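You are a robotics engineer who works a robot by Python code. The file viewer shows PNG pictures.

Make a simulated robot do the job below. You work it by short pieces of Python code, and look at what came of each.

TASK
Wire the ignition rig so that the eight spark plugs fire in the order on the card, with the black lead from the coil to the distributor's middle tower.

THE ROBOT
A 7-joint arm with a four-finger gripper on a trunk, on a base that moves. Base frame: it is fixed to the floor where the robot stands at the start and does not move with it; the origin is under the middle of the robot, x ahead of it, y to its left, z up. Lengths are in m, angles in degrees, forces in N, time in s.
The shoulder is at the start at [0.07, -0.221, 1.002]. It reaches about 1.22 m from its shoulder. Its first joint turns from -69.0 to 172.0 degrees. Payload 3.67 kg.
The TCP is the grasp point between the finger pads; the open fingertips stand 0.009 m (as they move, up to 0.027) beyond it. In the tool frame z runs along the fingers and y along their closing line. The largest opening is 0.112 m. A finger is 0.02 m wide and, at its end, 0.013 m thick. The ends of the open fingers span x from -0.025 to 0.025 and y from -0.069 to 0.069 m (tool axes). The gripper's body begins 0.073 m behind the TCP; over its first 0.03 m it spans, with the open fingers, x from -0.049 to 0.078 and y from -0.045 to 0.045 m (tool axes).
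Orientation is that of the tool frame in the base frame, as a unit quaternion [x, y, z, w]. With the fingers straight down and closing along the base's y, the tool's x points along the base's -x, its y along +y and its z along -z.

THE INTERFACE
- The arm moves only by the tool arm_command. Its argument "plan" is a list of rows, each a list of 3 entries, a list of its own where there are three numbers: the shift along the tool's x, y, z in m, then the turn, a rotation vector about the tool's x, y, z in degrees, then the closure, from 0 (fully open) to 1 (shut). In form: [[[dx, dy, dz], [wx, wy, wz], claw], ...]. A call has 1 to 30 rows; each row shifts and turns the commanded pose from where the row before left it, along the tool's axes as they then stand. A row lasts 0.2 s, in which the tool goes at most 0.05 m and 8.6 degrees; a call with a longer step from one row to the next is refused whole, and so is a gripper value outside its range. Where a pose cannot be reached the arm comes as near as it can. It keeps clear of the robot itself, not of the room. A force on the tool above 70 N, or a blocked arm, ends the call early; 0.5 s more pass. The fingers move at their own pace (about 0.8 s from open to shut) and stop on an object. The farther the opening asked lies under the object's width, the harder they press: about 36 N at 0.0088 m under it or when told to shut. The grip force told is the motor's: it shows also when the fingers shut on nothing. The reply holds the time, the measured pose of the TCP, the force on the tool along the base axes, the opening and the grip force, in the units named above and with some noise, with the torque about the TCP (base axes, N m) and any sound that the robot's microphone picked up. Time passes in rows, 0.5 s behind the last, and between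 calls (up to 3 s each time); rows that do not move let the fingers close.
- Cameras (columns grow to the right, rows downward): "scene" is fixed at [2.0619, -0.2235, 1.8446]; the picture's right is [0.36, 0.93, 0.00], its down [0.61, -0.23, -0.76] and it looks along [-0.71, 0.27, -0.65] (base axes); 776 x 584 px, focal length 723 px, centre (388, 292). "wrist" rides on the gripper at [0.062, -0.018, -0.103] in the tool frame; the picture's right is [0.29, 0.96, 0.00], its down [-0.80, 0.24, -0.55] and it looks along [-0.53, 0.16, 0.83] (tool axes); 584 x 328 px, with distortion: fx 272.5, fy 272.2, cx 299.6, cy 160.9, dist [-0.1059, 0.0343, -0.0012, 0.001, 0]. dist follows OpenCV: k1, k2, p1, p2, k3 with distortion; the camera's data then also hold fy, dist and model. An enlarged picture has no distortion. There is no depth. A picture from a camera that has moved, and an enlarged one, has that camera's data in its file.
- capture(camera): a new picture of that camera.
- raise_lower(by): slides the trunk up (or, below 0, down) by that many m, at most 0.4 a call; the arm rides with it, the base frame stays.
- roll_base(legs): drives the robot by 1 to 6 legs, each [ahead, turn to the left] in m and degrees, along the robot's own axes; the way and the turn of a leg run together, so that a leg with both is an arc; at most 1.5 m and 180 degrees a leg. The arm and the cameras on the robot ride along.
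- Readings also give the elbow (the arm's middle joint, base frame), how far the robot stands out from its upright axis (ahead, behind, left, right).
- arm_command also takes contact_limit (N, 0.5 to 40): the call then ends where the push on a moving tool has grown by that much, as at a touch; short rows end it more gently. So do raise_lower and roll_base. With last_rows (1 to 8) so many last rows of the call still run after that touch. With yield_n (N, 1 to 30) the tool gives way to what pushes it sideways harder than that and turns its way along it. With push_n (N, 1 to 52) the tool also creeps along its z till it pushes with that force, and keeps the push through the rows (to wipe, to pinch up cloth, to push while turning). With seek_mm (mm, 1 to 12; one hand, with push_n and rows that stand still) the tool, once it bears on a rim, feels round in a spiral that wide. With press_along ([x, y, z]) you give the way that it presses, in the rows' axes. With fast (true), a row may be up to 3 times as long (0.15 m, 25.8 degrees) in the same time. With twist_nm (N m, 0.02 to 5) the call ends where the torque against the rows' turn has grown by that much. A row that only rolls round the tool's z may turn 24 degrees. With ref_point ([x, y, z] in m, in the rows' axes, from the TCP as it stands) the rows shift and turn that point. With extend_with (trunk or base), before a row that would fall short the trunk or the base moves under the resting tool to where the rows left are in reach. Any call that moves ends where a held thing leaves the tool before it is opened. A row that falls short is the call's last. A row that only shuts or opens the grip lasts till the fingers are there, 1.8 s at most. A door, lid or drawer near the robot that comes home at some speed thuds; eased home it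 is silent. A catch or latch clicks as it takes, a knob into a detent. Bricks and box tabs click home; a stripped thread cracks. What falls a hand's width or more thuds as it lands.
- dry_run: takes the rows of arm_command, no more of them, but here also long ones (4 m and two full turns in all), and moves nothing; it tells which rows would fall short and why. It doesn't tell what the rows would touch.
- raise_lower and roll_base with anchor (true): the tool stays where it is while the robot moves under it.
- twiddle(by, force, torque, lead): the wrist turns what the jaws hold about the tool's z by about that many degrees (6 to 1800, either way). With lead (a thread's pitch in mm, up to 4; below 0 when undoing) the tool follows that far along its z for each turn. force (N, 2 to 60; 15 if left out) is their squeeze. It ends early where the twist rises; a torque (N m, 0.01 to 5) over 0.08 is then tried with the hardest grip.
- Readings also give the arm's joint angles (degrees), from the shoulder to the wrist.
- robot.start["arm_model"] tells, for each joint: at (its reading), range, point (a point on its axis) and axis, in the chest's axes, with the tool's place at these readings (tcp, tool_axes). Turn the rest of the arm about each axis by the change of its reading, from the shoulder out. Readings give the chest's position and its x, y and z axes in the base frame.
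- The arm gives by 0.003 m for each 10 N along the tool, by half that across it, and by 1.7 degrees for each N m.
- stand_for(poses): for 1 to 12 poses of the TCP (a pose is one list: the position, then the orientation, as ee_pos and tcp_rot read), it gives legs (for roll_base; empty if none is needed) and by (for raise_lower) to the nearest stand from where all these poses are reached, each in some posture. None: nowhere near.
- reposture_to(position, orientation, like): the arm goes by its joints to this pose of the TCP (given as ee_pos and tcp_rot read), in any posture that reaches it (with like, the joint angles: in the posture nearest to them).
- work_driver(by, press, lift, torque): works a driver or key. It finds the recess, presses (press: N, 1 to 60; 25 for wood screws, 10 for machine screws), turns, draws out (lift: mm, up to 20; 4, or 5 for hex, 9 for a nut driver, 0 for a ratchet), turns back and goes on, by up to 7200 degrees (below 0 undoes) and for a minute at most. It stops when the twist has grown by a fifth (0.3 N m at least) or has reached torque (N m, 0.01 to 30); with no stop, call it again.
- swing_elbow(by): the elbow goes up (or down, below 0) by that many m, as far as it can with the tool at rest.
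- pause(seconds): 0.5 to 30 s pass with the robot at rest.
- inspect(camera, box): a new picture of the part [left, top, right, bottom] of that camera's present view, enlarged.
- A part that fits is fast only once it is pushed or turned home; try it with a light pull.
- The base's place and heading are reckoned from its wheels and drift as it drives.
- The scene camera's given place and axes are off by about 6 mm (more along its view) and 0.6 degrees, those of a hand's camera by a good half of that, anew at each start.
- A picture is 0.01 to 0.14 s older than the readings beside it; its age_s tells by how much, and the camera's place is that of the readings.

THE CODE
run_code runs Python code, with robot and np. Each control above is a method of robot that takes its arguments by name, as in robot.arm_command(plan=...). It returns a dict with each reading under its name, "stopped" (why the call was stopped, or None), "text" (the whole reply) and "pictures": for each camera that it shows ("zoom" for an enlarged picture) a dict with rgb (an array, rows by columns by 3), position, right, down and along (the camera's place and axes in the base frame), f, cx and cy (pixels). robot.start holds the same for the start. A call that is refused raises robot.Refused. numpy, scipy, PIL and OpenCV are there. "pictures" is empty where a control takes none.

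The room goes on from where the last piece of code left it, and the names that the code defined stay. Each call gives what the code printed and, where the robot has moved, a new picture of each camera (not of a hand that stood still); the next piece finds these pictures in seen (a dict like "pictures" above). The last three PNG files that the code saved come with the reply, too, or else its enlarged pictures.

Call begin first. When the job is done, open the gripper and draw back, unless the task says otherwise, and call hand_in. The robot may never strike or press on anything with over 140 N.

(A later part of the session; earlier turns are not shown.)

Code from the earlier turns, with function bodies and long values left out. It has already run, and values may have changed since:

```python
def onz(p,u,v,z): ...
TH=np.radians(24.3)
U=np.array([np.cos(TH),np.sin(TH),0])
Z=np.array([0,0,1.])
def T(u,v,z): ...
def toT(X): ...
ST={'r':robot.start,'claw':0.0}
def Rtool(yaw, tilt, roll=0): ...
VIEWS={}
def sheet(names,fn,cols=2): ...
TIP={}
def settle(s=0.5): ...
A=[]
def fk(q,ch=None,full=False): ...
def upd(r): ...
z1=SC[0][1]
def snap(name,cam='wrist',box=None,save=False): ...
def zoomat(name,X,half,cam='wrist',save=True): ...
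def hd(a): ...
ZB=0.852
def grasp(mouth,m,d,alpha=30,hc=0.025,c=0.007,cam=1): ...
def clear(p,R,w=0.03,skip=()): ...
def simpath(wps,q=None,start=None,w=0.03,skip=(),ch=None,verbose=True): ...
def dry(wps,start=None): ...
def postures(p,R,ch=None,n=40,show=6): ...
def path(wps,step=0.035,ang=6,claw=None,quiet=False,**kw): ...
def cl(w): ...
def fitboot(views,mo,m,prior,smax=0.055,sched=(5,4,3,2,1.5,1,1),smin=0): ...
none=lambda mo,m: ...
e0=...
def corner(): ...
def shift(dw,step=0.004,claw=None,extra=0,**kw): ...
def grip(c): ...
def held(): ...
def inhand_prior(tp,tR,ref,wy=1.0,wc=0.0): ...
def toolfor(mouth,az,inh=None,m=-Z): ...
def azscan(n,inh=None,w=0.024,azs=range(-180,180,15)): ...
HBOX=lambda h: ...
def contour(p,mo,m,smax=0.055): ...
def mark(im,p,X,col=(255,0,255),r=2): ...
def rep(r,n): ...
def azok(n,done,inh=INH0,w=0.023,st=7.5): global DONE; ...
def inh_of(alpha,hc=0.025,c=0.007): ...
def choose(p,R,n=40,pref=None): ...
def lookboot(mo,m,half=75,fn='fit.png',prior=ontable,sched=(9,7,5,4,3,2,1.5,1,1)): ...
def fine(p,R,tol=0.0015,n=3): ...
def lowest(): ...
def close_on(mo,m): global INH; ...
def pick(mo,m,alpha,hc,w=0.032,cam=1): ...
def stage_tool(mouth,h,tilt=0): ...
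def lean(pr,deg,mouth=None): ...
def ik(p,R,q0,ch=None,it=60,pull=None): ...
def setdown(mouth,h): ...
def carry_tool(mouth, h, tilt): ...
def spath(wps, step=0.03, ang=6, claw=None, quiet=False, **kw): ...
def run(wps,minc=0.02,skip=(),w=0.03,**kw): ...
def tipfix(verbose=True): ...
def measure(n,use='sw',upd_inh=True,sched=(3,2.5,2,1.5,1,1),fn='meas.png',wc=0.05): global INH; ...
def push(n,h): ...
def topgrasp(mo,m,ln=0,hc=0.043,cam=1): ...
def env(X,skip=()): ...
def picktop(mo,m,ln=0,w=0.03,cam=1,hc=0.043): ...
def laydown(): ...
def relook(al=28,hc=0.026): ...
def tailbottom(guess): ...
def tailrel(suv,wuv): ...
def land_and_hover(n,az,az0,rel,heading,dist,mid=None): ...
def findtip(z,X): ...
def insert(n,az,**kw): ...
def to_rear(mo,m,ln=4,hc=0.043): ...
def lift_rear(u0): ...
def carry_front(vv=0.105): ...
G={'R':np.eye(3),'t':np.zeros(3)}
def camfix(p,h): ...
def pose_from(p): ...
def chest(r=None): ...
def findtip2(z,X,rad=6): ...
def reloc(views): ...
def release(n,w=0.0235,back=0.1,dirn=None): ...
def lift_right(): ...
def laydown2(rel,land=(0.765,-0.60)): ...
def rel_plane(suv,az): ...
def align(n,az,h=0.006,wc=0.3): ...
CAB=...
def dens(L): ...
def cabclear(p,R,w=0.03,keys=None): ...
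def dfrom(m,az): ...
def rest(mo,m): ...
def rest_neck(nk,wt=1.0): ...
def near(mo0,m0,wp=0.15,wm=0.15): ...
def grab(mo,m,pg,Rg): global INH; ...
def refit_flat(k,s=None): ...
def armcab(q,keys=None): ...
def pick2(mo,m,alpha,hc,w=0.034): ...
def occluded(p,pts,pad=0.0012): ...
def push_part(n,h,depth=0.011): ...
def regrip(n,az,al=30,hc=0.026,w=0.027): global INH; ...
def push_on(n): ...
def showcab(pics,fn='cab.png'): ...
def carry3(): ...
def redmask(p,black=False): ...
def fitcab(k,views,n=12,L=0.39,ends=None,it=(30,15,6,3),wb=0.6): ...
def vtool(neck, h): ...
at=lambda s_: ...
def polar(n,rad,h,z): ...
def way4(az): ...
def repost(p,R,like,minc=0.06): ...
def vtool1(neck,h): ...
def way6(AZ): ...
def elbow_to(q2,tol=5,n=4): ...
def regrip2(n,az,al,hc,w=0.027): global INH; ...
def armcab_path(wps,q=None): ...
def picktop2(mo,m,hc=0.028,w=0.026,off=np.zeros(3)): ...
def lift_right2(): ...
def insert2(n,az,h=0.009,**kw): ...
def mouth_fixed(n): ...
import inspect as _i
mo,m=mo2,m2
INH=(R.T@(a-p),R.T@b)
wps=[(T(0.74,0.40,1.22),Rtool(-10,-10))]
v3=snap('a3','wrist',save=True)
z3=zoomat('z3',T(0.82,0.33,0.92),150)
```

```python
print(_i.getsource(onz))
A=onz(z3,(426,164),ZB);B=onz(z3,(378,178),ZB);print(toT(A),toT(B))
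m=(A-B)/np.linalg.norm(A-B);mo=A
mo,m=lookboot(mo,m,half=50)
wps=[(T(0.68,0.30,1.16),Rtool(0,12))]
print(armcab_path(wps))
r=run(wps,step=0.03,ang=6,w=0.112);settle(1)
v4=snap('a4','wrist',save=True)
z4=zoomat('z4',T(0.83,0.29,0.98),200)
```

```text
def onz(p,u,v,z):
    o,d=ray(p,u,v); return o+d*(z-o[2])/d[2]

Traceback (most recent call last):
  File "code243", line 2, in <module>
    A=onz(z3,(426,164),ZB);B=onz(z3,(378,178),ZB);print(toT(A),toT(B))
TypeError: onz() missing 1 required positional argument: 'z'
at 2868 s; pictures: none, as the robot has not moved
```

```python
A=onz(z3,426,164,ZB);B=onz(z3,378,178,ZB);print(toT(A),toT(B))
m=(A-B)/np.linalg.norm(A-B);mo=A
mo,m=lookboot(mo,m,half=50)
wps=[(T(0.68,0.30,1.16),Rtool(0,12))]
print(armcab_path(wps))
r=run(wps,step=0.03,ang=6,w=0.112);settle(1)
v4=snap('a4','wrist',save=True)
z4=zoomat('z4',T(0.83,0.29,0.98),200)
```

```text
[0.8227 0.4413 0.852 ] [0.8425 0.3946 0.852 ]
boot [0.8221 0.4416 0.852 ] heading 115.6 mz 0.00 (0.06, 0.05, 85) moved mm [-0.6158  0.3129 -0.0122]
[(0.155, 'T1')]
sim True [146.   1.  49. 137. -75. -35. 112.] (0.1955, 'T1')
every row is in reach
t 2871.6 T [0.6822 0.2987 1.1607] F [0.6, -0.4, -0.2] op 0.1116 gf 0.0 q [145.2, 1.8, 49.8, 136.3, -75.5, -36.3, 111.9] stop None []
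   err mm [ 2.5 -0.3  0.7] elbow [0.63 0.02 1.77] lean [0.0004, -0.0002]
at 2873 s; pictures: scene, wrist, fit.png, a4.png, z4.png
```

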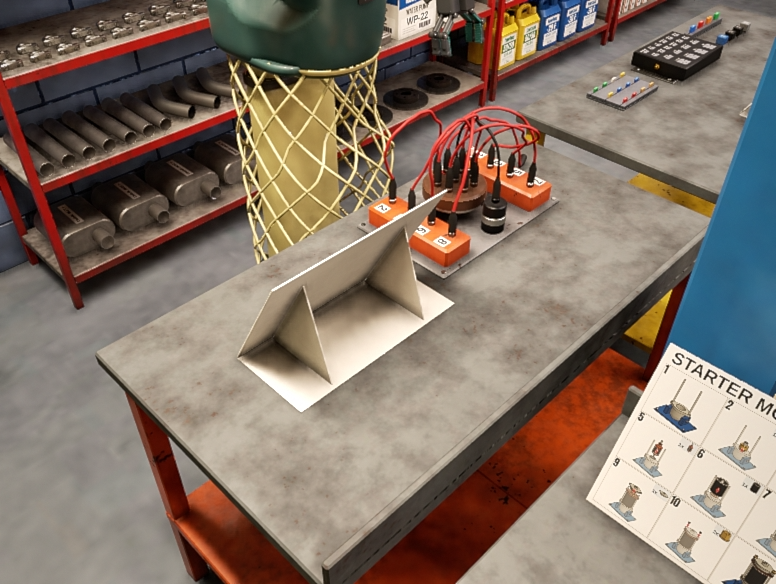

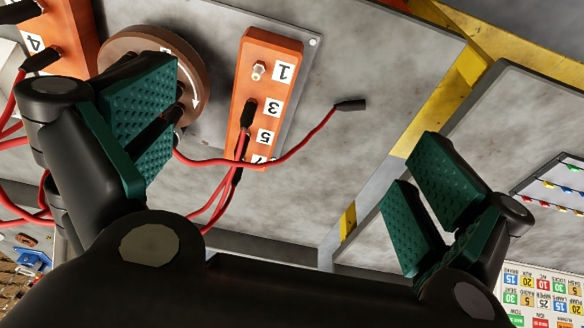

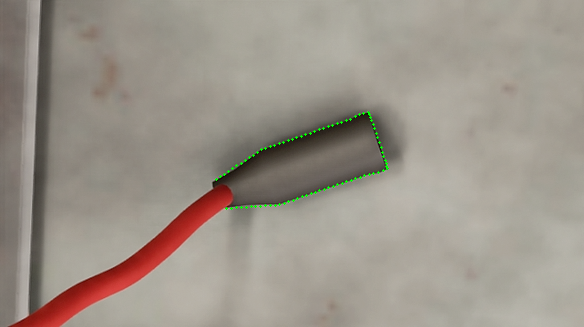

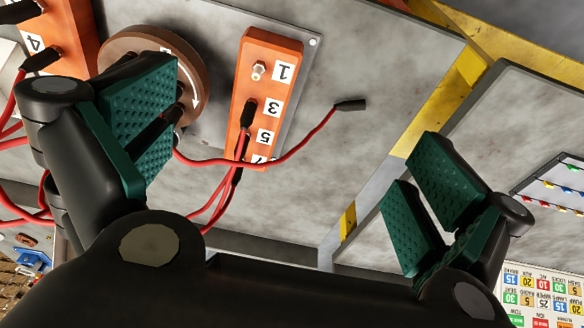

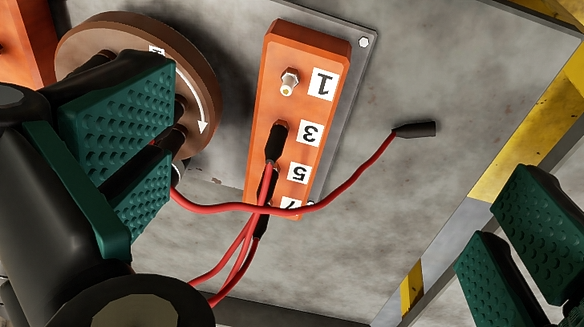

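```python
sc=snap('sc2','scene',[400,80,600,230])
neck=mo-m*0.052
print(toT(neck))
CAB['T1']=[(0.807,0.133,0.996),(0.815,0.15,1.04),(0.83,0.2,1.06),(0.84,0.26,1.05),(0.845,0.32,0.99),(0.845,0.37,0.91),tuple(toT(neck))]
fitcab('T1',[z3,z4,v3,v4,sc],ends=(T(0.807,0.133,0.996),neck),n=14)
showcab([z3,z4,sc])
```

```text
[0.8446 0.3947 0.8519]
T1 [(0.807, 0.133, 0.996), (0.82, 0.161, 1.014), (0.833, 0.188, 1.031), (0.844, 0.215, 1.045), (0.839, 0.243, 1.04), (0.844, 0.268, 1.032), (0.853, 0.286, 1.019), (0.854, 0.306, 1.008), (0.857, 0.322, 0.991), (0.856, 0.334, 0.97), (0.856, 0.347, 0.949), (0.853, 0.358, 0.927), (0.852, 0.372, 0.903), (0.847, 0.384, 0.878), (0.845, 0.395, 0.852)] len 0.387
at 2873 s; pictures: cab.png
```

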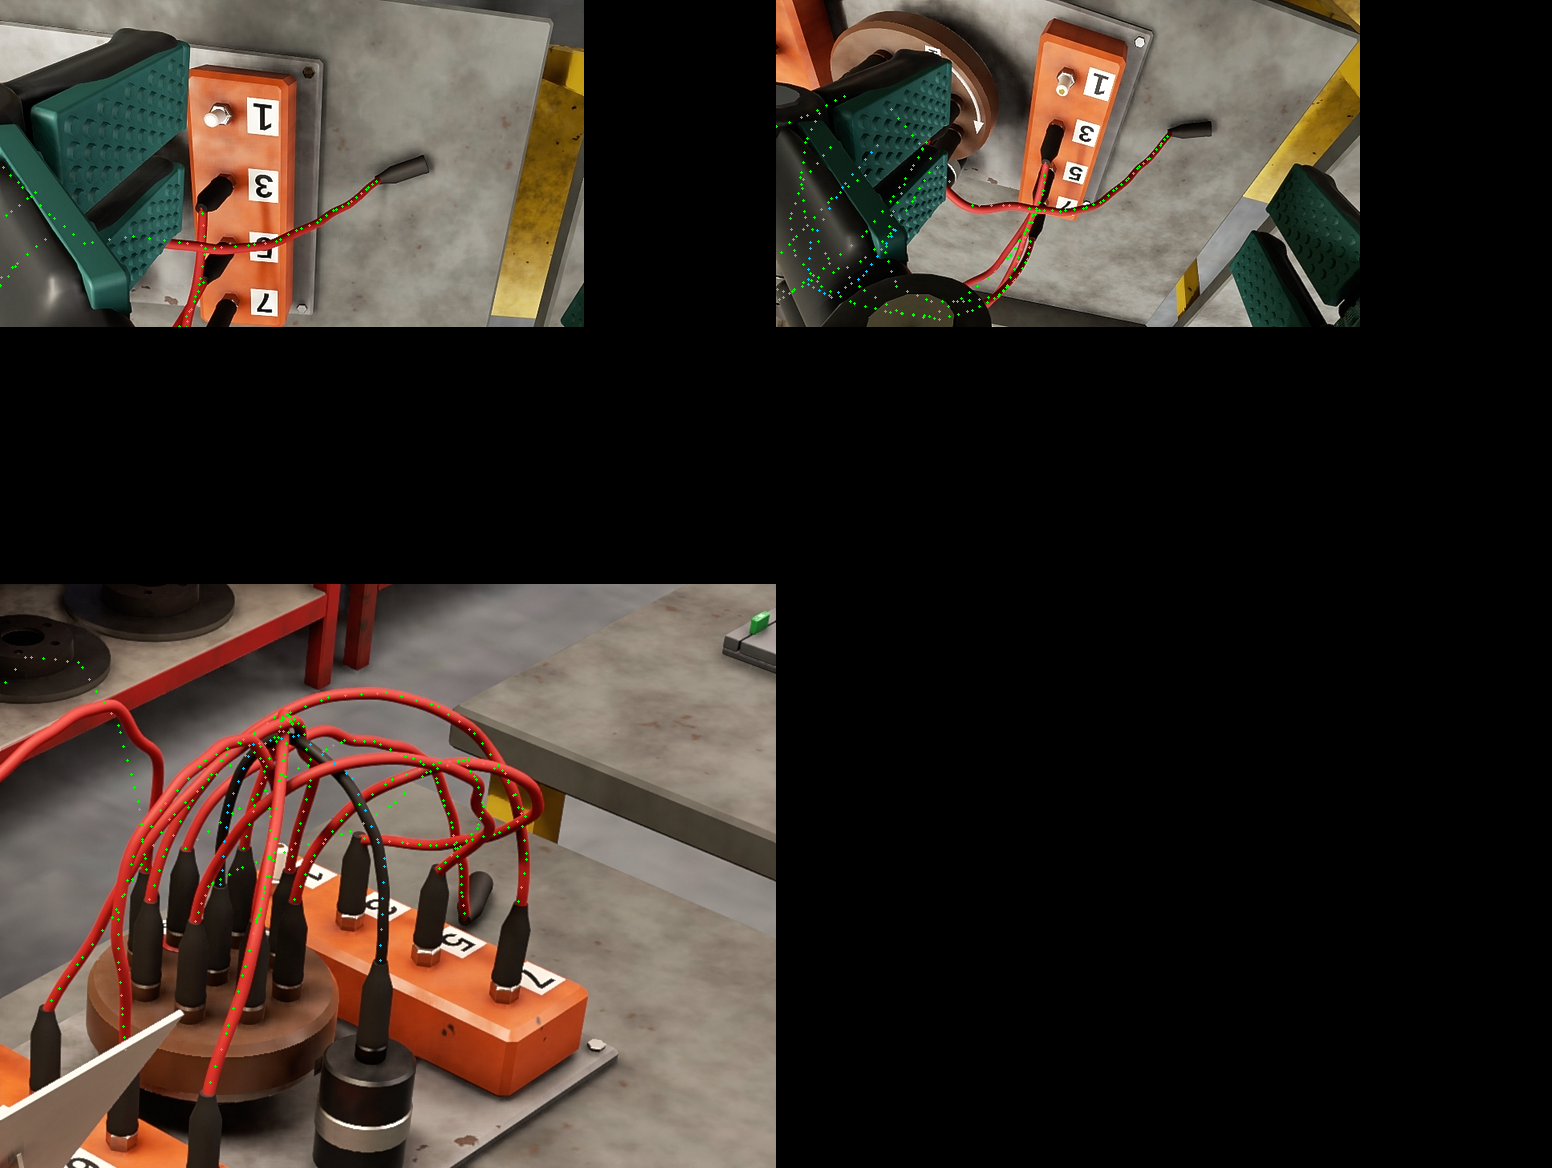

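```python
CAB['T8']=[(0.807,0.097,0.996),(0.80,0.105,1.04),(0.79,0.09,1.08),(0.78,0.06,1.115),(0.775,0.02,1.12),(0.775,-0.02,1.105),(0.775,-0.05,1.065),(0.778,-0.047,1.02),(0.783,-0.03,0.972)]
others=[k for k in CAB if k!='T1']
INH0=INH
for al,hc in ((72,0.038),(76,0.039),(80,0.040),(90,0.043)):
    pg,Rg=grasp(mo,m,-Z,al,hc,c=0.007 if al<85 else 0.005)
    print('alpha',al,'cable',cabclear(pg,Rg,0.034,['T1']),clear(pg,Rg,0.034))
al,hc=78,0.039
pg,Rg=grasp(mo,m,-Z,al,hc,c=0.0065)
wp=[(T(0.76,0.44,1.12),Rtool(-35,0)),(pg+Z*0.10+m*0.03,Rg),(pg+Z*0.025,Rg),(pg,Rg)]
ok,q,out=simpath(wp,w=0.034);print(armcab_path(wp));dry(wp)
INH=(Rg.T@(mo-pg),Rg.T@m);print(INH)
for az in (-30,0,20,40):
    print('az',az)
    wps=[carry_tool(T(0.81,0.43,0.89),120,10),carry_tool(T(0.785,0.39,0.94),135+az*0.3,35),carry_tool(T(0.775,0.32,0.975),160+az*0.7,65),toolfor(TIP['P1']+Z*0.03,az),toolfor(TIP['P1']-Z*0.013,az)]
    simpath(wps,q=q,start=(pg,Rg),w=0.02,skip=('P1',))
    print([min((v,k) for k,v in cabclear(p,R,0.02,others).items()) for p,R in wps])
    dry(wp+wps)
INH=INH0
```

```text
alpha 72 cable {'T1': 0.001} ((0.0019, 'table'), (0.0475, 'bankL'))
alpha 76 cable {'T1': 0.006} ((0.0019, 'table'), (0.0538, 'bankL'))
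alpha 80 cable {'T1': 0.012} ((0.0019, 'table'), (0.06, 'bankL'))
alpha 90 cable {'T1': 0.015} ((0.0039, 'table'), (0.0751, 'bankL'))
 -> [0.76 0.44 1.12] ok [131.  -6.  52. 111. -53. -44. 123.] [(0.1908, 'P3'), (0.2652, 'P3'), (0.368, 'P3')]
 -> [0.8173 0.4516 0.9712] ok [117.  -9.  41. 102. -49. -27. 139.] [(0.1025, 'table'), (0.1399, 'P3'), (0.2111, 'P3')]
 -> [0.8303 0.4246 0.8962] ok [111.  -9.  36. 100. -52. -23. 138.] [(0.0274, 'table'), (0.0767, 'bankL'), (0.1352, 'P3')]
 -> [0.8303 0.4246 0.8712] ok [109. -10.  34.  98. -53. -22. 138.] [(0.0024, 'table'), (0.0576, 'bankL'), (0.1172, 'P3')]
[(0.151, 'T1'), (0.076, 'T1'), (0.02, 'T1'), (0.009, 'T1')]
every row is in reach
(array([ 0.0145, -0.    ,  0.0227]), array([0.9786, 0.    , 0.206 ]))
az -30
 -> [0.8176 0.4168 0.9122] ok [117. -17.  33. 102. -53. -26. 141.] [(0.0474, 'table'), (0.0956, 'bankL'), (0.1704, 'P3')]
 -> [0.7876 0.3864 0.9666] ok [124. -23.  39. 108. -71. -46. 161.] [(0.0512, 'bankL'), (0.1133, 'bankL'), (0.1983, 'P3')]
 -> [0.7678 0.3262 1.0002] ok [ 112.  -17.   47.  117. -100.  -90.  172.] [(0.0531, 'bankL'), (0.1362, 'bankL'), (0.2397, 'bankL')]
 -> [0.7662 0.2693 0.9869] FAIL [ 101.  -16.   40.  120. -120. -115.  172.] [(0.0492, 'P3'), (0.0809, 'bankL'), (0.1728, 'table')]
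 -> [0.7662 0.2693 0.9439] FAIL [  96.  -16.   37.  116. -123. -115.  172.] [(0.0081, 'bankL'), (0.04, 'table'), (0.1339, 'table')]
[(0.105, 'T4'), (0.102, 'T4'), (0.077, 'T4'), (0.051, 'T4'), (0.045, 'T4')]
would fall short: row 8, 9 (row 8: joint 6, 7 at its end (1 is at the shoulder); short by 0.017 m and 8.0 degrees; another posture of the arm reaches the last pose; with extend_with the robot looks for a place from which the rows are in reach)
az 0
 -> [0.8176 0.4168 0.9122] ok [117. -17.  33. 102. -53. -26. 141.] [(0.0474, 'table'), (0.0956, 'bankL'), (0.1704, 'P3')]
 -> [0.7881 0.3869 0.9666] ok [125. -23.  39. 110. -77. -44. 157.] [(0.0514, 'bankL'), (0.1123, 'bankL'), (0.1977, 'P3')]
 -> [0.7661 0.3232 1.0002] ok [ 121.  -23.   41.  125. -114.  -77.  172.] [(0.0499, 'bankL'), (0.1333, 'bankL'), (0.2361, 'bankL')]
 -> [0.7636 0.2597 0.9869] ok [ 103.  -17.   29.  132. -150. -114.  172.] [(0.0511, 'bankL'), (0.087, 'table'), (0.1866, 'table')]
 -> [0.7636 0.2597 0.9439] ok [  98.  -18.   26.  128. -152. -114.  172.] [(0.0081, 'bankL'), (0.0489, 'table'), (0.153, 'table')]
[(0.105, 'T4'), (0.099, 'T4'), (0.072, 'T4'), (0.06, 'T4'), (0.053, 'T4')]
every row is in reach
az 20
 -> [0.8176 0.4168 0.9122] ok [117. -17.  33. 102. -53. -26. 141.] [(0.0474, 'table'), (0.0956, 'bankL'), (0.1704, 'P3')]
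 -> [0.7884 0.3872 0.9666] ok [126. -23.  39. 111. -81. -43. 155.] [(0.0522, 'bankL'), (0.1076, 'bankL'), (0.1906, 'P3')]
 -> [0.7656 0.321  1.0002] ok [ 123.  -23.   38.  130. -128.  -74.  172.] [(0.0483, 'bankL'), (0.1306, 'bankL'), (0.2346, 'bankL')]
 -> [0.7647 0.2531 0.9869] FAIL [ 108.  -22.   20.  136. -164. -109.  172.] [(0.0511, 'P3'), (0.0822, 'table'), (0.1886, 'table')]
 -> [0.7647 0.2531 0.9439] FAIL [ 102.  -23.   18.  132. -164. -110.  172.] [(0.0081, 'bankL'), (0.0395, 'table'), (0.1556, 'table')]
[(0.105, 'T4'), (0.098, 'T4'), (0.069, 'T4'), (0.056, 'T4'), (0.049, 'T4')]
would fall short: row 8, 9 (row 8: joint 5, 7 at its end (1 is at the shoulder); short by 0.015 m and 8.0 degrees; another posture of the arm reaches the last pose; with extend_with the robot looks for a place from which the rows are in reach)
az 40
 -> [0.8176 0.4168 0.9122] ok [117. -17.  33. 102. -53. -26. 141.] [(0.0474, 'table'), (0.0956, 'bankL'), (0.1704, 'P3')]
 -> [0.7887 0.3876 0.9666] ok [126. -23.  38. 112. -84. -41. 153.] [(0.0525, 'bankL'), (0.1071, 'bankL'), (0.1902, 'P3')]
 -> [0.7656 0.3187 1.0002] ok [ 124.  -23.   34.  134. -144.  -71.  172.] [(0.0468, 'bankL'), (0.1271, 'bankL'), (0.2275, 'P1')]
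 -> [0.7681 0.2473 0.9869] FAIL [ 113.  -23.   23.  139. -164. -103.  172.] [(0.0443, 'P3'), (0.0684, 'cap'), (0.2111, 'P1')]
 -> [0.7681 0.2473 0.9439] FAIL [ 107.  -23.   20.  135. -164. -104.  172.] [(0.0081, 'bankL'), (0.0388, 'table'), (0.1826, 'table')]
[(0.105, 'T4'), (0.098, 'T4'), (0.068, 'T4'), (0.048, 'T4'), (0.041, 'T4')]
would fall short: row 9, 10 (row 9: joint 5, 7 at its end (1 is at the shoulder); short by 0.048 m and 26.0 degrees; another posture of the arm reaches the last pose; with extend_with the robot looks for a place from which the rows are in reach)
at 2873 s; pictures: scene, wrist
```

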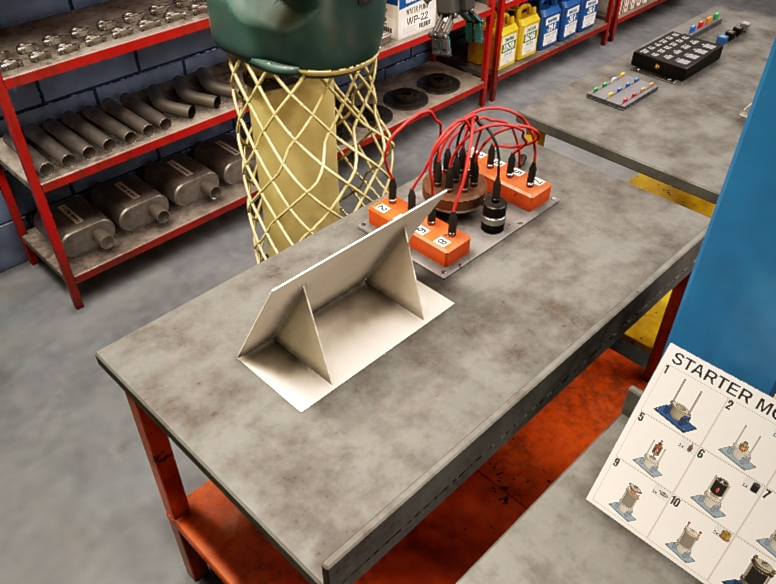

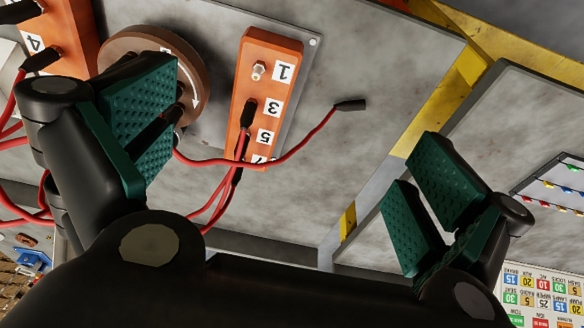

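```python
print([ (j['range']) for j in (robot.start['arm_model']['joints'] if 'joints' in robot.start['arm_model'] else [])], robot.start['arm_model'].keys() if hasattr(robot.start['arm_model'],'keys') else '')
qf,okf=ik(pg,Rg,np.array([109,-10,34,98,127,22,-42.]),None,60);print(okf,qf.round())
INH=(Rg.T@(mo-pg),Rg.T@m)
for az in (-45,-30,0,20,40,55):
    print('az',az)
    wps=[carry_tool(T(0.81,0.43,0.89),120,10),carry_tool(T(0.785,0.39,0.94),135+az*0.3,35),carry_tool(T(0.775,0.32,0.975),160+az*0.7,65),toolfor(TIP['P1']+Z*0.03,az),toolfor(TIP['P1']-Z*0.013,az)]
    ok,q,out=simpath(wps,q=qf,start=(pg,Rg),w=0.02,skip=('P1',))
    print(armcab(q),min((v,k) for k,v in cabclear(*wps[-1],0.02,others).items()),'elbow',toT(fk(q,None,True)[2][3]).round(2),'wrist',toT(fk(q,None,True)[2][5]).round(2))
INH=INH0
print(toT(chest()[0]))
```

```text
[] dict_keys(['at', 'range', 'point', 'axis', 'slides', 'tcp', 'tool_axes'])
True [109. -10.  35.  98. 127.  22. -42.]
az -45
 -> [0.8176 0.4168 0.9122] ok [117. -17.  33. 102. 127.  26. -39.] [(0.0474, 'table'), (0.0956, 'bankL'), (0.1704, 'P3')]
 -> [0.7873 0.3863 0.9666] ok [124. -23.  39. 107. 112.  47. -18.] [(0.0513, 'bankL'), (0.1138, 'bankL'), (0.1985, 'P3')]
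 -> [0.7691 0.3274 1.0002] ok [118. -23.  44. 112.  94.  82.  -6.] [(0.0536, 'bankL'), (0.1382, 'bankL'), (0.242, 'bankL')]
 -> [0.7692 0.2733 0.9869] ok [105. -23.  38. 113.  80. 110.   1.] [(0.0438, 'P3'), (0.0742, 'bankL'), (0.1551, 'table')]
 -> [0.7692 0.2733 0.9439] ok [ 99. -23.  36. 110.  78. 111.   2.] [(0.0081, 'bankL'), (0.0388, 'table'), (0.1149, 'table')]
{'T4': 0.207, 'T5': 0.272, 'C': 0.23, 'T3': 0.213, 'T6': 0.253, 'T2': 0.211, 'T7': 0.202, 'T1': 0.168, 'T8': 0.225} (0.04, 'T4') elbow [0.78 0.23 1.4 ] wrist [0.62 0.43 0.99]
az -30
 -> [0.8176 0.4168 0.9122] ok [117. -17.  33. 102. 127.  26. -39.] [(0.0474, 'table'), (0.0956, 'bankL'), (0.1704, 'P3')]
 -> [0.7876 0.3864 0.9666] ok [124. -23.  39. 108. 109.  46. -19.] [(0.0512, 'bankL'), (0.1133, 'bankL'), (0.1983, 'P3')]
 -> [0.7678 0.3262 1.0002] ok [119. -23.  44. 117.  85.  81.  -7.] [(0.0531, 'bankL'), (0.1362, 'bankL'), (0.2397, 'bankL')]
 -> [0.7662 0.2693 0.9869] ok [105. -23.  36. 120.  66. 110.   0.] [(0.0492, 'P3'), (0.0809, 'bankL'), (0.17, 'table')]
 -> [0.7662 0.2693 0.9439] ok [100. -23.  33. 117.  64. 111.   1.] [(0.0081, 'bankL'), (0.04, 'table'), (0.1333, 'table')]
{'T4': 0.215, 'T5': 0.27, 'C': 0.227, 'T3': 0.212, 'T6': 0.261, 'T2': 0.209, 'T7': 0.203, 'T1': 0.176, 'T8': 0.214} (0.045, 'T4') elbow [0.78 0.23 1.4 ] wrist [0.58 0.38 0.99]
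az 0
 -> [0.8176 0.4168 0.9122] ok [117. -17.  33. 102. 127.  26. -39.] [(0.0474, 'table'), (0.0956, 'bankL'), (0.1704, 'P3')]
 -> [0.7881 0.3869 0.9666] ok [125. -23.  39. 110. 103.  44. -23.] [(0.0514, 'bankL'), (0.1123, 'bankL'), (0.1976, 'P3')]
 -> [0.7661 0.3232 1.0002] ok [121. -23.  41. 125.  66.  77.  -8.] [(0.0499, 'bankL'), (0.1333, 'bankL'), (0.2361, 'bankL')]
 -> [0.7636 0.2597 0.9869] ok [107. -23.  26. 132.  35. 110.  -2.] [(0.0511, 'bankL'), (0.087, 'table'), (0.1867, 'table')]
 -> [0.7636 0.2597 0.9439] ok [101. -23.  23. 128.  32. 111.  -2.] [(0.0081, 'bankL'), (0.0489, 'table'), (0.153, 'table')]
{'T4': 0.223, 'T5': 0.254, 'C': 0.208, 'T3': 0.2, 'T6': 0.262, 'T2': 0.194, 'T7': 0.194, 'T1': 0.18, 'T8': 0.177} (0.053, 'T4') elbow [0.78 0.22 1.41] wrist [0.55 0.26 0.99]
az 20
 -> [0.8176 0.4168 0.9122] ok [117. -17.  33. 102. 127.  26. -39.] [(0.0474, 'table'), (0.0956, 'bankL'), (0.1704, 'P3')]
 -> [0.7884 0.3872 0.9666] ok [126. -23.  39. 111.  99.  43. -25.] [(0.0522, 'bankL'), (0.1076, 'bankL'), (0.1906, 'P3')]
 -> [0.7656 0.321  1.0002] ok [123. -23.  38. 130.  52.  74.  -8.] [(0.0483, 'bankL'), (0.1306, 'bankL'), (0.2346, 'bankL')]
 -> [0.7647 0.2531 0.9869] ok [108. -23.  16. 136.  10. 109.  -4.] [(0.0511, 'P3'), (0.0822, 'table'), (0.1788, 'table')]
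 -> [0.7647 0.2531 0.9439] ok [102. -23.  13. 132.   8. 110.  -4.] [(0.0081, 'bankL'), (0.0395, 'table'), (0.1437, 'table')]
{'T4': 0.224, 'T5': 0.234, 'C': 0.187, 'T3': 0.184, 'T6': 0.246, 'T2': 0.175, 'T7': 0.176, 'T1': 0.172, 'T8': 0.141} (0.049, 'T4') elbow [0.78 0.22 1.41] wrist [0.56 0.18 0.99]
az 40
 -> [0.8176 0.4168 0.9122] ok [117. -17.  33. 102. 127.  26. -39.] [(0.0474, 'table'), (0.0956, 'bankL'), (0.1704, 'P3')]
 -> [0.7887 0.3876 0.9666] ok [126. -23.  38. 112.  96.  41. -27.] [(0.0525, 'bankL'), (0.1071, 'bankL'), (0.1902, 'P3')]
 -> [0.7656 0.3187 1.0002] ok [124. -23.  34. 134.  36.  71.  -8.] [(0.0468, 'bankL'), (0.1271, 'bankL'), (0.2275, 'P1')]
 -> [0.7681 0.2473 0.9869] ok [108. -23.   4. 136. -17. 107.  -5.] [(0.0443, 'P3'), (0.0684, 'cap'), (0.1505, 'T1')]
 -> [0.7681 0.2473 0.9439] ok [103. -23.   2. 132. -17. 108.  -6.] [(0.0081, 'bankL'), (0.0388, 'table'), (0.121, 'table')]
{'T4': 0.214, 'T5': 0.203, 'C': 0.157, 'T3': 0.161, 'T6': 0.203, 'T2': 0.151, 'T7': 0.148, 'T1': 0.141, 'T8': 0.095} (0.041, 'T4') elbow [0.79 0.21 1.42] wrist [0.6  0.11 0.99]
az 55
 -> [0.8176 0.4168 0.9122] ok [117. -17.  33. 102. 127.  26. -39.] [(0.0474, 'table'), (0.0956, 'bankL'), (0.1704, 'P3')]
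 -> [0.7889 0.3879 0.9666] ok [126. -23.  38. 113.  93.  40. -28.] [(0.0524, 'bankL'), (0.1044, 'bankL'), (0.1861, 'P3')]
 -> [0.766  0.317  1.0002] ok [125. -23.  29. 136.  23.  69.  -7.] [(0.046, 'bankL'), (0.1244, 'bankL'), (0.22, 'P1')]
 -> [0.7718 0.2439 0.9869] ok [109. -23.  -4. 133. -36. 105.  -6.] [(0.0403, 'P3'), (0.0354, 'cap'), (0.113, 'T8')]
 -> [0.7718 0.2439 0.9439] ok [103. -23.  -5. 129. -35. 106.  -7.] [(0.0081, 'bankL'), (0.0246, 'cap'), (0.0958, 'T8')]
{'T4': 0.187, 'T5': 0.173, 'C': 0.129, 'T3': 0.137, 'T6': 0.164, 'T2': 0.128, 'T7': 0.118, 'T1': 0.113, 'T8': 0.055} (0.037, 'T4') elbow [0.79 0.2  1.43] wrist [0.65 0.07 0.99]
[0.2417 0.2176 1.3523]
at 2873 s; pictures: none, as the robot has not moved
```

```python
print(robot.start['arm_model']['range'])
al,hc=76,0.039
pg,Rg=grasp(mo,m,-Z,al,hc,c=0.0065)
INH=(Rg.T@(mo-pg),Rg.T@m)
c0=chest()
for du,dz in ((0,0),(0,-0.12),(-0.12,0),(-0.15,-0.1)):
    ch=(c0[0]+U*du+Z*dz,c0[1])
    qf,okf=ik(pg,Rg,np.array([109,5,55,98,127,22,-42.]),ch,60)
    print('== du',du,'dz',dz,okf,qf.round(),armcab(qf)['T1'] if du==0 and dz==0 else '')
    for az in (-20,10,):
        wps=[carry_tool(T(0.81,0.43,0.89),120,10),carry_tool(T(0.785,0.39,0.94),135+az*0.3,35),carry_tool(T(0.775,0.32,0.975),160+az*0.7,65),toolfor(TIP['P1']+Z*0.03,az),toolfor(TIP['P1']-Z*0.013,az),grasp(TIP['P1']-Z*0.022,-Z,hd(az),45,0.033,c=0.008)]
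        ok,q,out=simpath(wps[:5],q=qf,start=(pg,Rg),w=0.02,skip=('P1',),ch=ch,verbose=False)
        print(' az',az,ok,q.round(),'elbow',toT(fk(q,ch,True)[2][3]).round(2),min(min(o) for o in out))
        ok,q,out=simpath(wps[5:],q=q,start=wps[4],w=0.02,skip=('P1',),ch=ch,verbose=False)
        print('     ',ok,q.round(),'elbow',toT(fk(q,ch,True)[2][3]).round(2),min(min(o) for o in out))
INH=INH0
```

```text
[[-66.0, 170.0], [-23.0, 147.0], [-147.0, 147.0], [2.0, 144.0], [-164.0, 164.0], [-115.0, 115.0], [-172.0, 172.0]]
== du 0 dz 0 True [106.  -6.  38.  99. 120.  24. -39.] 0.063
 az -20 True [101. -23.  31. 122.  55. 109.  -0.] elbow [0.78 0.23 1.41] (0.0085, 'bankL')
      True [108.  -7.  41. 128.  54.  83. -14.] elbow [0.81 0.1  1.48] (0.0062, 'bankL')
 az 10 True [102. -23.  19. 131.  21. 108.  -3.] elbow [0.78 0.22 1.42] (0.0085, 'bankL')
      True [116. -13.  27. 136.  26.  69. -13.] elbow [0.78 0.14 1.54] (0.0062, 'bankL')
== du 0 dz -0.12 True [115.  -1.  45. 104. 124.  32. -40.] 
 az -20 True [119. -23.  39. 131.  62. 103.  -1.] elbow [0.74 0.23 1.43] (0.0085, 'bankL')
      True [122.  -4.  48. 134.  65.  79. -19.] elbow [0.77 0.07 1.48] (0.0062, 'bankL')
 az 10 False [120. -23.  27. 142.  26. 102.  -1.] elbow [0.74 0.22 1.44] (0.0085, 'bankL')
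      True [133. -10.  34. 143.  33.  60. -16.] elbow [0.7  0.11 1.56] (0.0062, 'bankL')
== du -0.12 dz 0 True [ 98.   0.  46.  82. 123.  39. -53.] 
 az -20 True [107. -23.  25. 113.  52.  94.  -6.] elbow [0.65 0.22 1.46] (0.0085, 'bankL')
      True [113.  -8.  34. 117.  56.  67. -21.] elbow [0.68 0.1  1.53] (0.0062, 'bankL')
 az 10 True [108. -23.  13. 122.  18.  92.  -1.] elbow [0.65 0.22 1.47] (0.0085, 'bankL')
      True [121. -17.  19. 125.  21.  52.  -8.] elbow [0.63 0.17 1.58] (0.0062, 'bankL')
== du -0.15 dz -0.1 True [103.   3.  51.  82. 126.  47. -55.] 
 az -20 True [121. -23.  28. 118.  56.  86.  -9.] elbow [0.58 0.22 1.46] (0.0085, 'bankL')
      True [126.  -7.  36. 119.  64.  60. -28.] elbow [0.6  0.09 1.53] (0.0062, 'bankL')
 az 10 True [123. -23.  16. 127.  19.  84.   1.] elbow [0.58 0.22 1.48] (0.0085, 'bankL')
      True [135. -16.  20. 126.  22.  40.  -8.] elbow [0.54 0.16 1.58] (0.0062, 'bankL')
at 2873 s; pictures: none, as the robot has not moved
```

```python
sc=snap('sc','scene')
for px in ((80,307),(487,135),(30,262)):
    print(px,toT(onz(sc,px[0],px[1],0)))
r=run([(T(0.74,0.44,1.20),Rtool(-20,0))],step=0.03,ang=6,w=0.112,claw=cl(0.034));settle(0.6)
```

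```text
(80, 307) [-0.5241 -0.4167  0.    ]
(487, 135) [-0.2668  1.7593  0.    ]
(30, 262) [-0.9342 -0.4271  0.    ]
sim True [135.  -2.  59. 113. -50. -51. 108.] (0.2101, 'T2')
every row is in reach
t 2875.3 T [0.74   0.4394 1.2009] F [0.7, 0.3, 0.0] op 0.0342 gf 0.0 q [135.0, -1.7, 58.7, 112.8, -50.0, -50.8, 107.4] stop None []
   err mm [ 0.3 -0.6  0.9] elbow [0.69 0.05 1.71] lean [0.0004, -0.0002]
at 2876 s; pictures: scene, wrist
```

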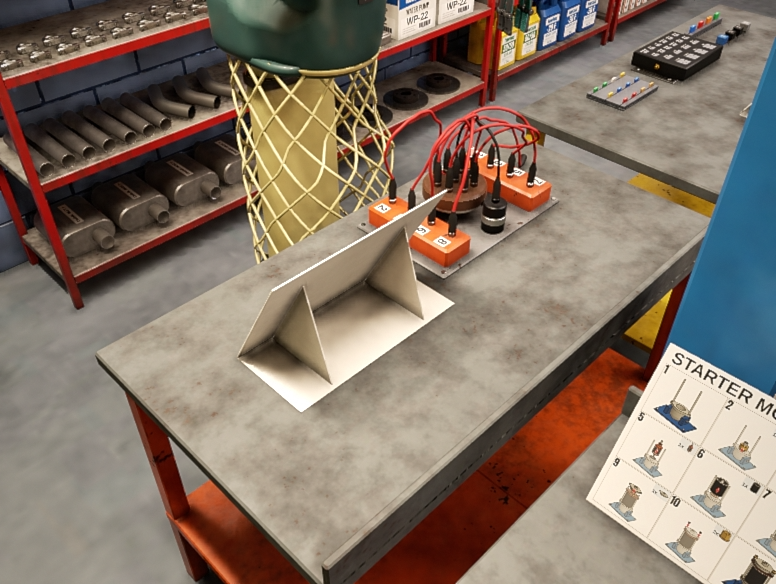

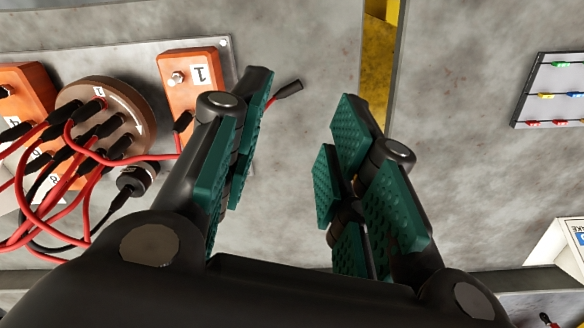

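```python
def tipoff(n='P1'):
    settle(1.0);z=zoomat('tmp',TIP[n],49,save=False);b=findtip2(z,TIP[n])
    X=onz(z,b[0],b[1],TIP[n][2]);return X-TIP[n],z
e0,z0=tipoff();print('before',toT(e0)*1000)
r=upd(robot.roll_base(legs=[[-0.12,0]],anchor=True));print(r['text'])
e1,z1=tipoff();print('after',toT(e1)*1000)
sheet([z0['rgb'],z1['rgb']],'drift.png')
```

```text
Traceback (most recent call last):
  File "code250", line 4, in <module>
    e0,z0=tipoff();print('before',toT(e0)*1000)
          ~~~~~~^^
  File "code250", line 3, in tipoff
    X=onz(z,b[0],b[1],TIP[n][2]);return X-TIP[n],z
            ~^^^
TypeError: 'NoneType' object is not subscriptable
at 2877 s; pictures: scene, wrist, 4222_zoom.png
```

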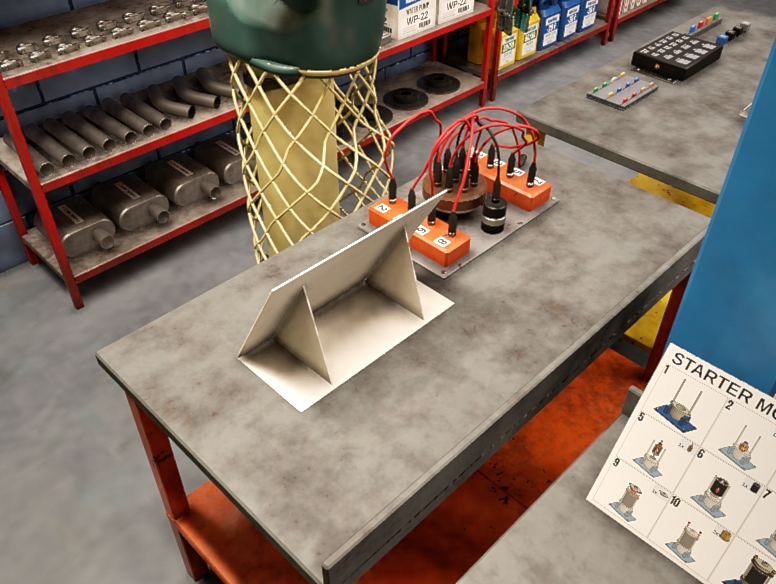

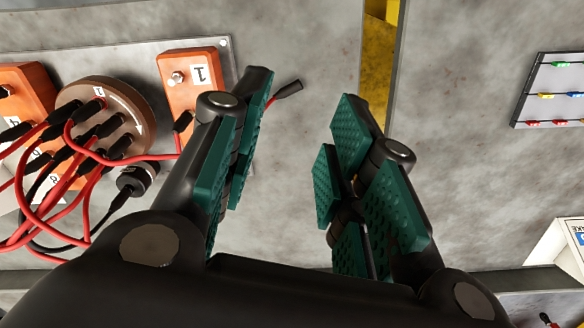

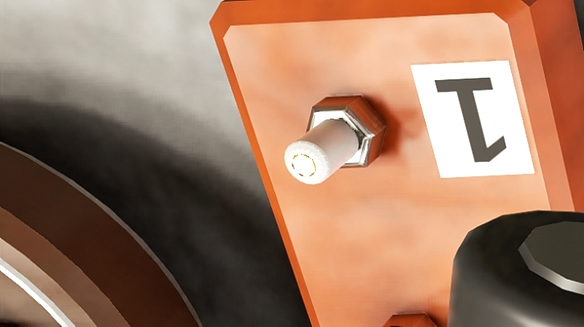

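```python
z0=VIEWS['tmp'];e0=onz(z0,304,164,TIP['P1'][2])-TIP['P1'];print('before',toT(e0)*1000)
r=upd(robot.roll_base(legs=[[-0.12,0]],anchor=True));print(r['text'])
settle(1);z1=zoomat('tmp1',TIP['P1'],49)
```

```text
before [-1.2596  0.5013  0.    ]
t: 2880.0
ee_pos: [0.4944, 0.7071, 1.1999]
tcp_rot: [-0.039, 0.999, 0.001, -0.001]
ft_force: [-0.5, 0.0, -1.1]
wrist_torque: [0.01, -0.01, -0.01]
opening: 0.0342
grip_force: 0.0
joint angles: [128.6, -0.6, 55.8, 99.1, -49.8, -57.3, 96.1]
elbow: [0.54, 0.2932, 1.6593]
trunk travel left (down, up): [-0.8, 0.04]
robot x, y, heading: [0.0217, 0.2513, 25.5]
stands out: [0.679, 0.28, 0.3, 0.301]
chest position: [0.0209, 0.2482, 1.3524]
chest axes: [[0.9033, 0.429, -0.0006], [-0.429, 0.9033, 0.0], [0.0005, 0.0003, 1.0]]
at 2881 s; pictures: scene, wrist, tmp1.png
```

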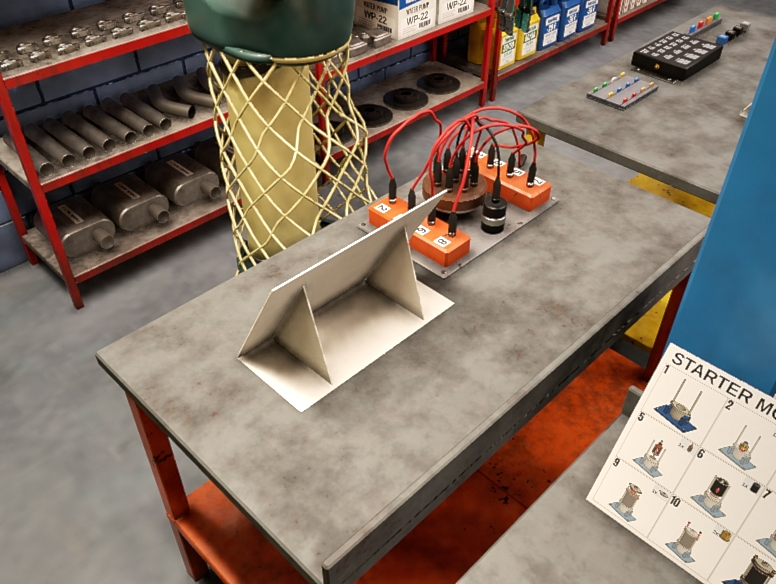

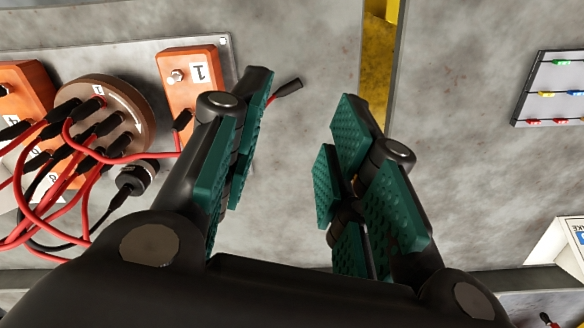

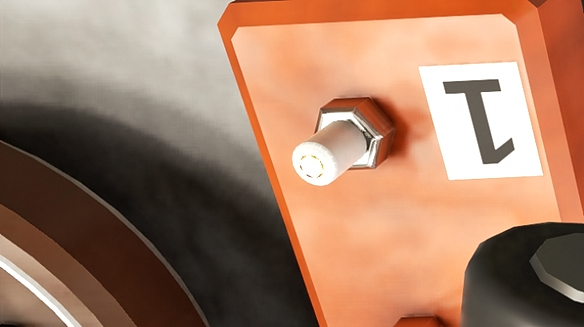

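```python
e1=onz(z1,311,166,TIP['P1'][2])-TIP['P1'];print('after',toT(e1)*1000)
q=np.array(ST['r']['joint angles'])
for q6 in (-57,-30,-8):
    qq=q.copy();qq[5]=q6;p,R=fk(qq)[:2];print(q6,toT(p),toT(R[:,2]),toT(R[:,0]),min(cabclear(p,R,0.034).values()))
```

```text
after [-0.6876  1.5103  0.    ]
-57 [0.7403 0.4416 1.2007] [ 0.0035  0.0073 -1.    ] [-0.9419  0.3359 -0.0009] 0.217
-30 [0.7637 0.5392 1.2257] [ 0.1093  0.4479 -0.8874] [-0.9447  0.3243  0.0473] 0.285
-8 [0.7791 0.6036 1.2782] [ 0.1788  0.7385 -0.6501] [-0.9507  0.2998  0.079 ] 0.357
at 2881 s; pictures: none, as the robot has not moved
```

```python
G['t']=G['t']-(e1-e0);settle(0.5)
qq=q.copy();qq[5]=-12;ps,Rs=fk(qq)[:2]
r=run([(ps,Rs)],step=0.03,ang=6,w=0.034);settle(0.6)
q=np.array(ST['r']['joint angles']);print(q)
ph=pg+Z*0.33+m*0.07
like=[q[0],q[1],q[2],q[3],q[4]+180,25,q[6]-150]
r=repost(ph,Rg,like)
```

```text
sim True [126.   1.  59.  99. -62. -15. 105.] (0.2848, 'P3')
every row is in reach
t 2884.8 T [0.7754 0.5913 1.2678] F [0.2, -0.1, -0.7] op 0.0342 gf 0.1 q [126.5, 1.1, 58.4, 99.6, -60.4, -14.1, 104.8] stop None []
   err mm [-0.1 -1.2  0.9] elbow [0.62 0.03 1.65] lean [0.0004, -0.0001]
[126.5   1.1  58.4  99.6 -60.4 -14.1 104.8]
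target True [120.   2.  60.  88. 135.  56. -49.]
(0.223, [0.83, 0.49, 1.2]) [[0.77, 0.59, 1.27], [0.8, 0.63, 1.32], [0.87, 0.62, 1.34], [0.92, 0.57, 1.3], [0.9, 0.51, 1.23], [0.8, 0.49, 1.2]]
t 2891.8 T [0.8012 0.4863 1.2025] F [0.1, -0.5, 0.4] op 0.0342 gf 0.1 q [118.7, 2.2, 61.2, 88.0, 134.0, 57.2, -48.5] stop None []
elbow [0.66 0.02 1.59] [0.0223 0.2452 1.3525]
at 2892 s; pictures: scene, wrist
```

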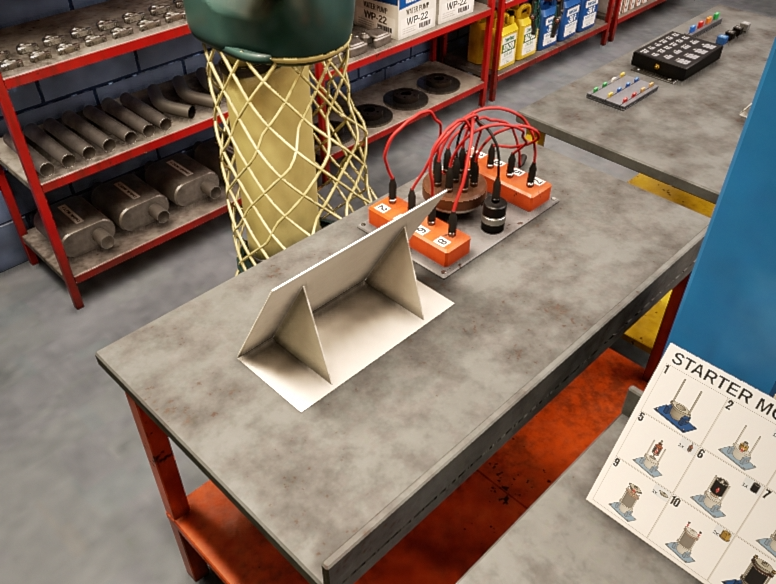

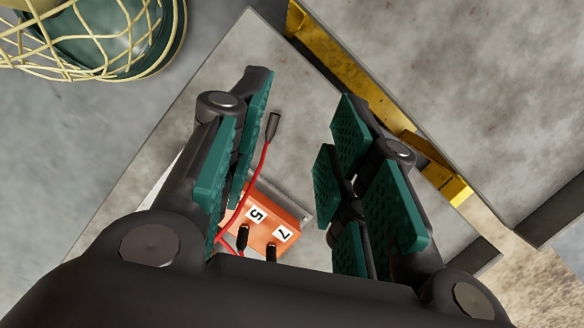

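```python
az=-10
wp=[(pg+Z*0.10+m*0.03,Rg),(pg+Z*0.03+m*0.008,Rg)]
print(armcab_path(wp+[(pg,Rg)]))
INH=(Rg.T@(mo-pg),Rg.T@m)
wps=[carry_tool(T(0.81,0.43,0.89),120,10),carry_tool(T(0.785,0.39,0.94),135+az*0.3,35),carry_tool(T(0.775,0.32,0.975),160+az*0.7,65),toolfor(TIP['P1']+Z*0.03,az),toolfor(TIP['P1']-Z*0.013,az)]
simpath(wp+[(pg,Rg)]+wps,w=0.02,skip=('P1',))
if dry(wp+[(pg,Rg)]+wps):
    r=run(wp[:1],w=0.034,step=0.025,ang=5);settle(0.6)
    r=run(wp[1:],w=0.034,step=0.008,ang=3,contact_limit=4)
    mo2,m2=lookboot(mo,m)
    zoomat('s',mo+Z*0.06,70,'scene')
```

```text
[(0.076, 'T1'), (0.026, 'T1'), (0.006, 'T1')]
 -> [0.8177 0.4508 0.9719] ok [105.   0.  50.  86. 125.  43. -50.] [(0.1025, 'table'), (0.1362, 'P3'), (0.2059, 'P3')]
 -> [0.8272 0.431  0.9019] ok [100.   0.  48.  83. 123.  41. -52.] [(0.0324, 'table'), (0.0821, 'bankL'), (0.1379, 'P3')]
 -> [0.8307 0.4238 0.8719] ok [ 97.   0.  47.  82. 122.  40. -53.] [(0.0024, 'table'), (0.0542, 'bankL'), (0.1106, 'P3')]
 -> [0.818  0.4162 0.9131] ok [105.  -4.  43.  86. 119.  43. -48.] [(0.0474, 'table'), (0.0938, 'bankL'), (0.1654, 'P3')]
 -> [0.7882 0.3865 0.9676] ok [119. -17.  36.  96. 109.  48. -38.] [(0.0513, 'bankL'), (0.111, 'P3'), (0.1935, 'P3')]
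 -> [0.7663 0.3244 1.0013] ok [124. -23.  34. 112.  74.  63. -18.] [(0.0524, 'bankL'), (0.1371, 'bankL'), (0.2403, 'bankL')]
 -> [0.7632 0.2632 0.9878] ok [113. -23.  24. 120.  43.  91.  -5.] [(0.0515, 'bankL'), (0.0916, 'table'), (0.1911, 'table')]
 -> [0.7632 0.2632 0.9448] ok [107. -23.  22. 117.  41.  93.  -5.] [(0.0085, 'bankL'), (0.0527, 'table'), (0.1563, 'table')]
every row is in reach
sim True [105.   0.  50.  86. 125.  43. -50.] (0.1025, 'table')
every row is in reach
t 2895.3 T [0.8179 0.4515 0.9709] F [0.3, 0.9, 0.9] op 0.0342 gf 0.2 q [104.7, 0.2, 50.5, 86.4, 124.6, 43.4, -49.6] stop None []
   err mm [-0.1  0.7 -1. ] elbow [0.71 0.03 1.46] lean [0.0002, 0.0001]
sim True [100.   0.  48.  84. 123.  41. -52.] (0.0324, 'table')
every row is in reach
t 2899.9 T [0.8263 0.4306 0.9029] F [0.2, -0.1, 0.2] op 0.0342 gf 0.0 q [99.6, 0.4, 47.7, 83.6, 122.5, 40.5, -51.6] stop None []
   err mm [-0.6 -0.7  1. ] elbow [0.71 0.03 1.42] lean [0.0002, 0.0001]
boot [0.8216 0.441  0.852 ] heading 115.2 mz -0.00 (0.09, -0.05, 79) moved mm [-0.5267 -0.6659  0.0614]
at 2901 s; pictures: scene, wrist, fit.png, s.png
```

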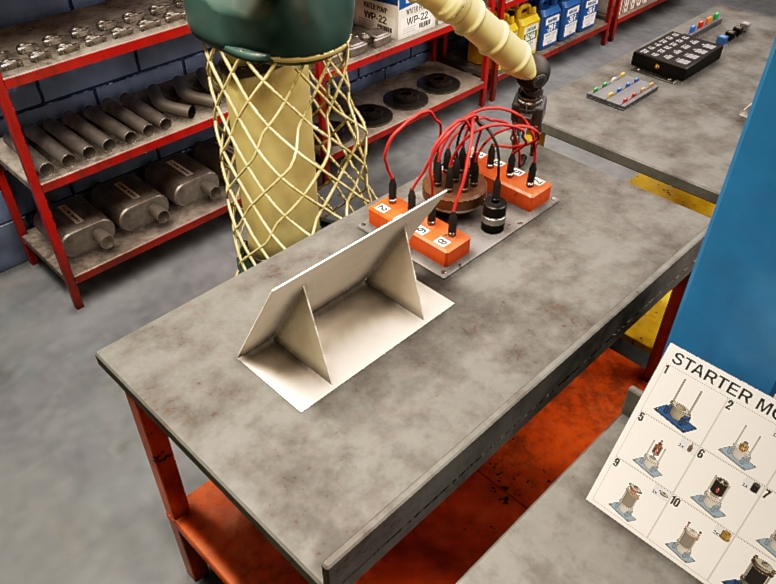

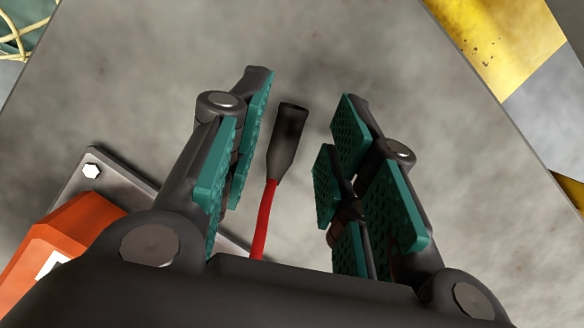

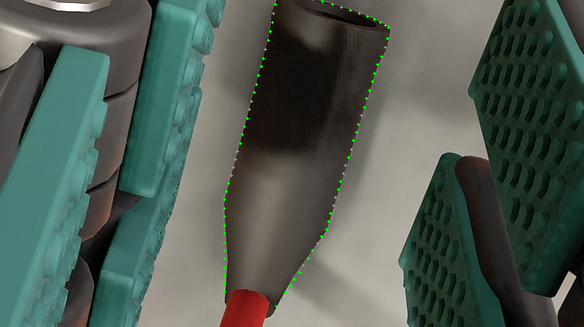

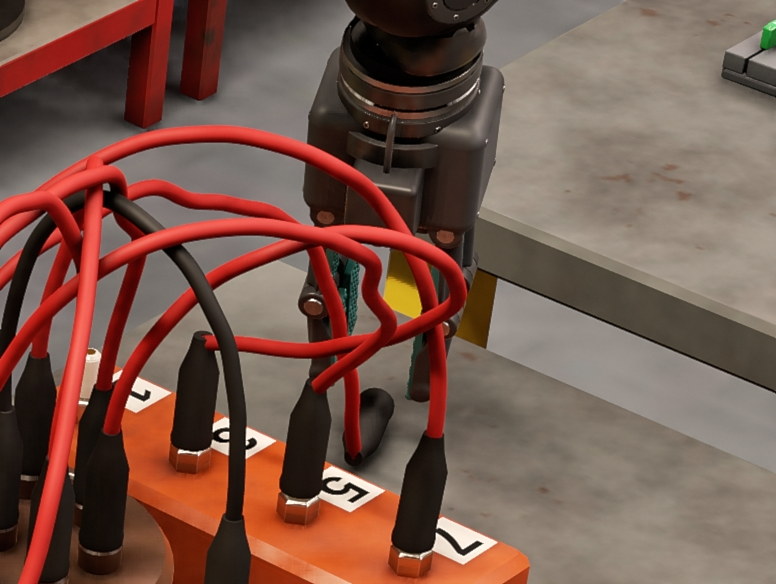

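```python
mo,m=mo2,m2
okp=pick2(mo,m,76,0.038)
print(okp)
zoomat('s',mo+Z*0.06,70,'scene')
```

```text
pre err [-0.3454  0.7059  0.0354]
boot moved [ 0.2543 -1.5134 -0.0388] deg 0.1 (0.08, -0.02, 85)
touch z 0.8471 [1.14, 0.27, 1.31] off [ 1.0066 -0.6146  2.0108]
grip 0.0183 35.8 [-0.29, -0.09, 0.44]
INH (array([0.0132, 0.    , 0.0248]), array([0.97  , 0.    , 0.2432]))
True
at 2909 s; pictures: scene, wrist, fit.png, s.png
```

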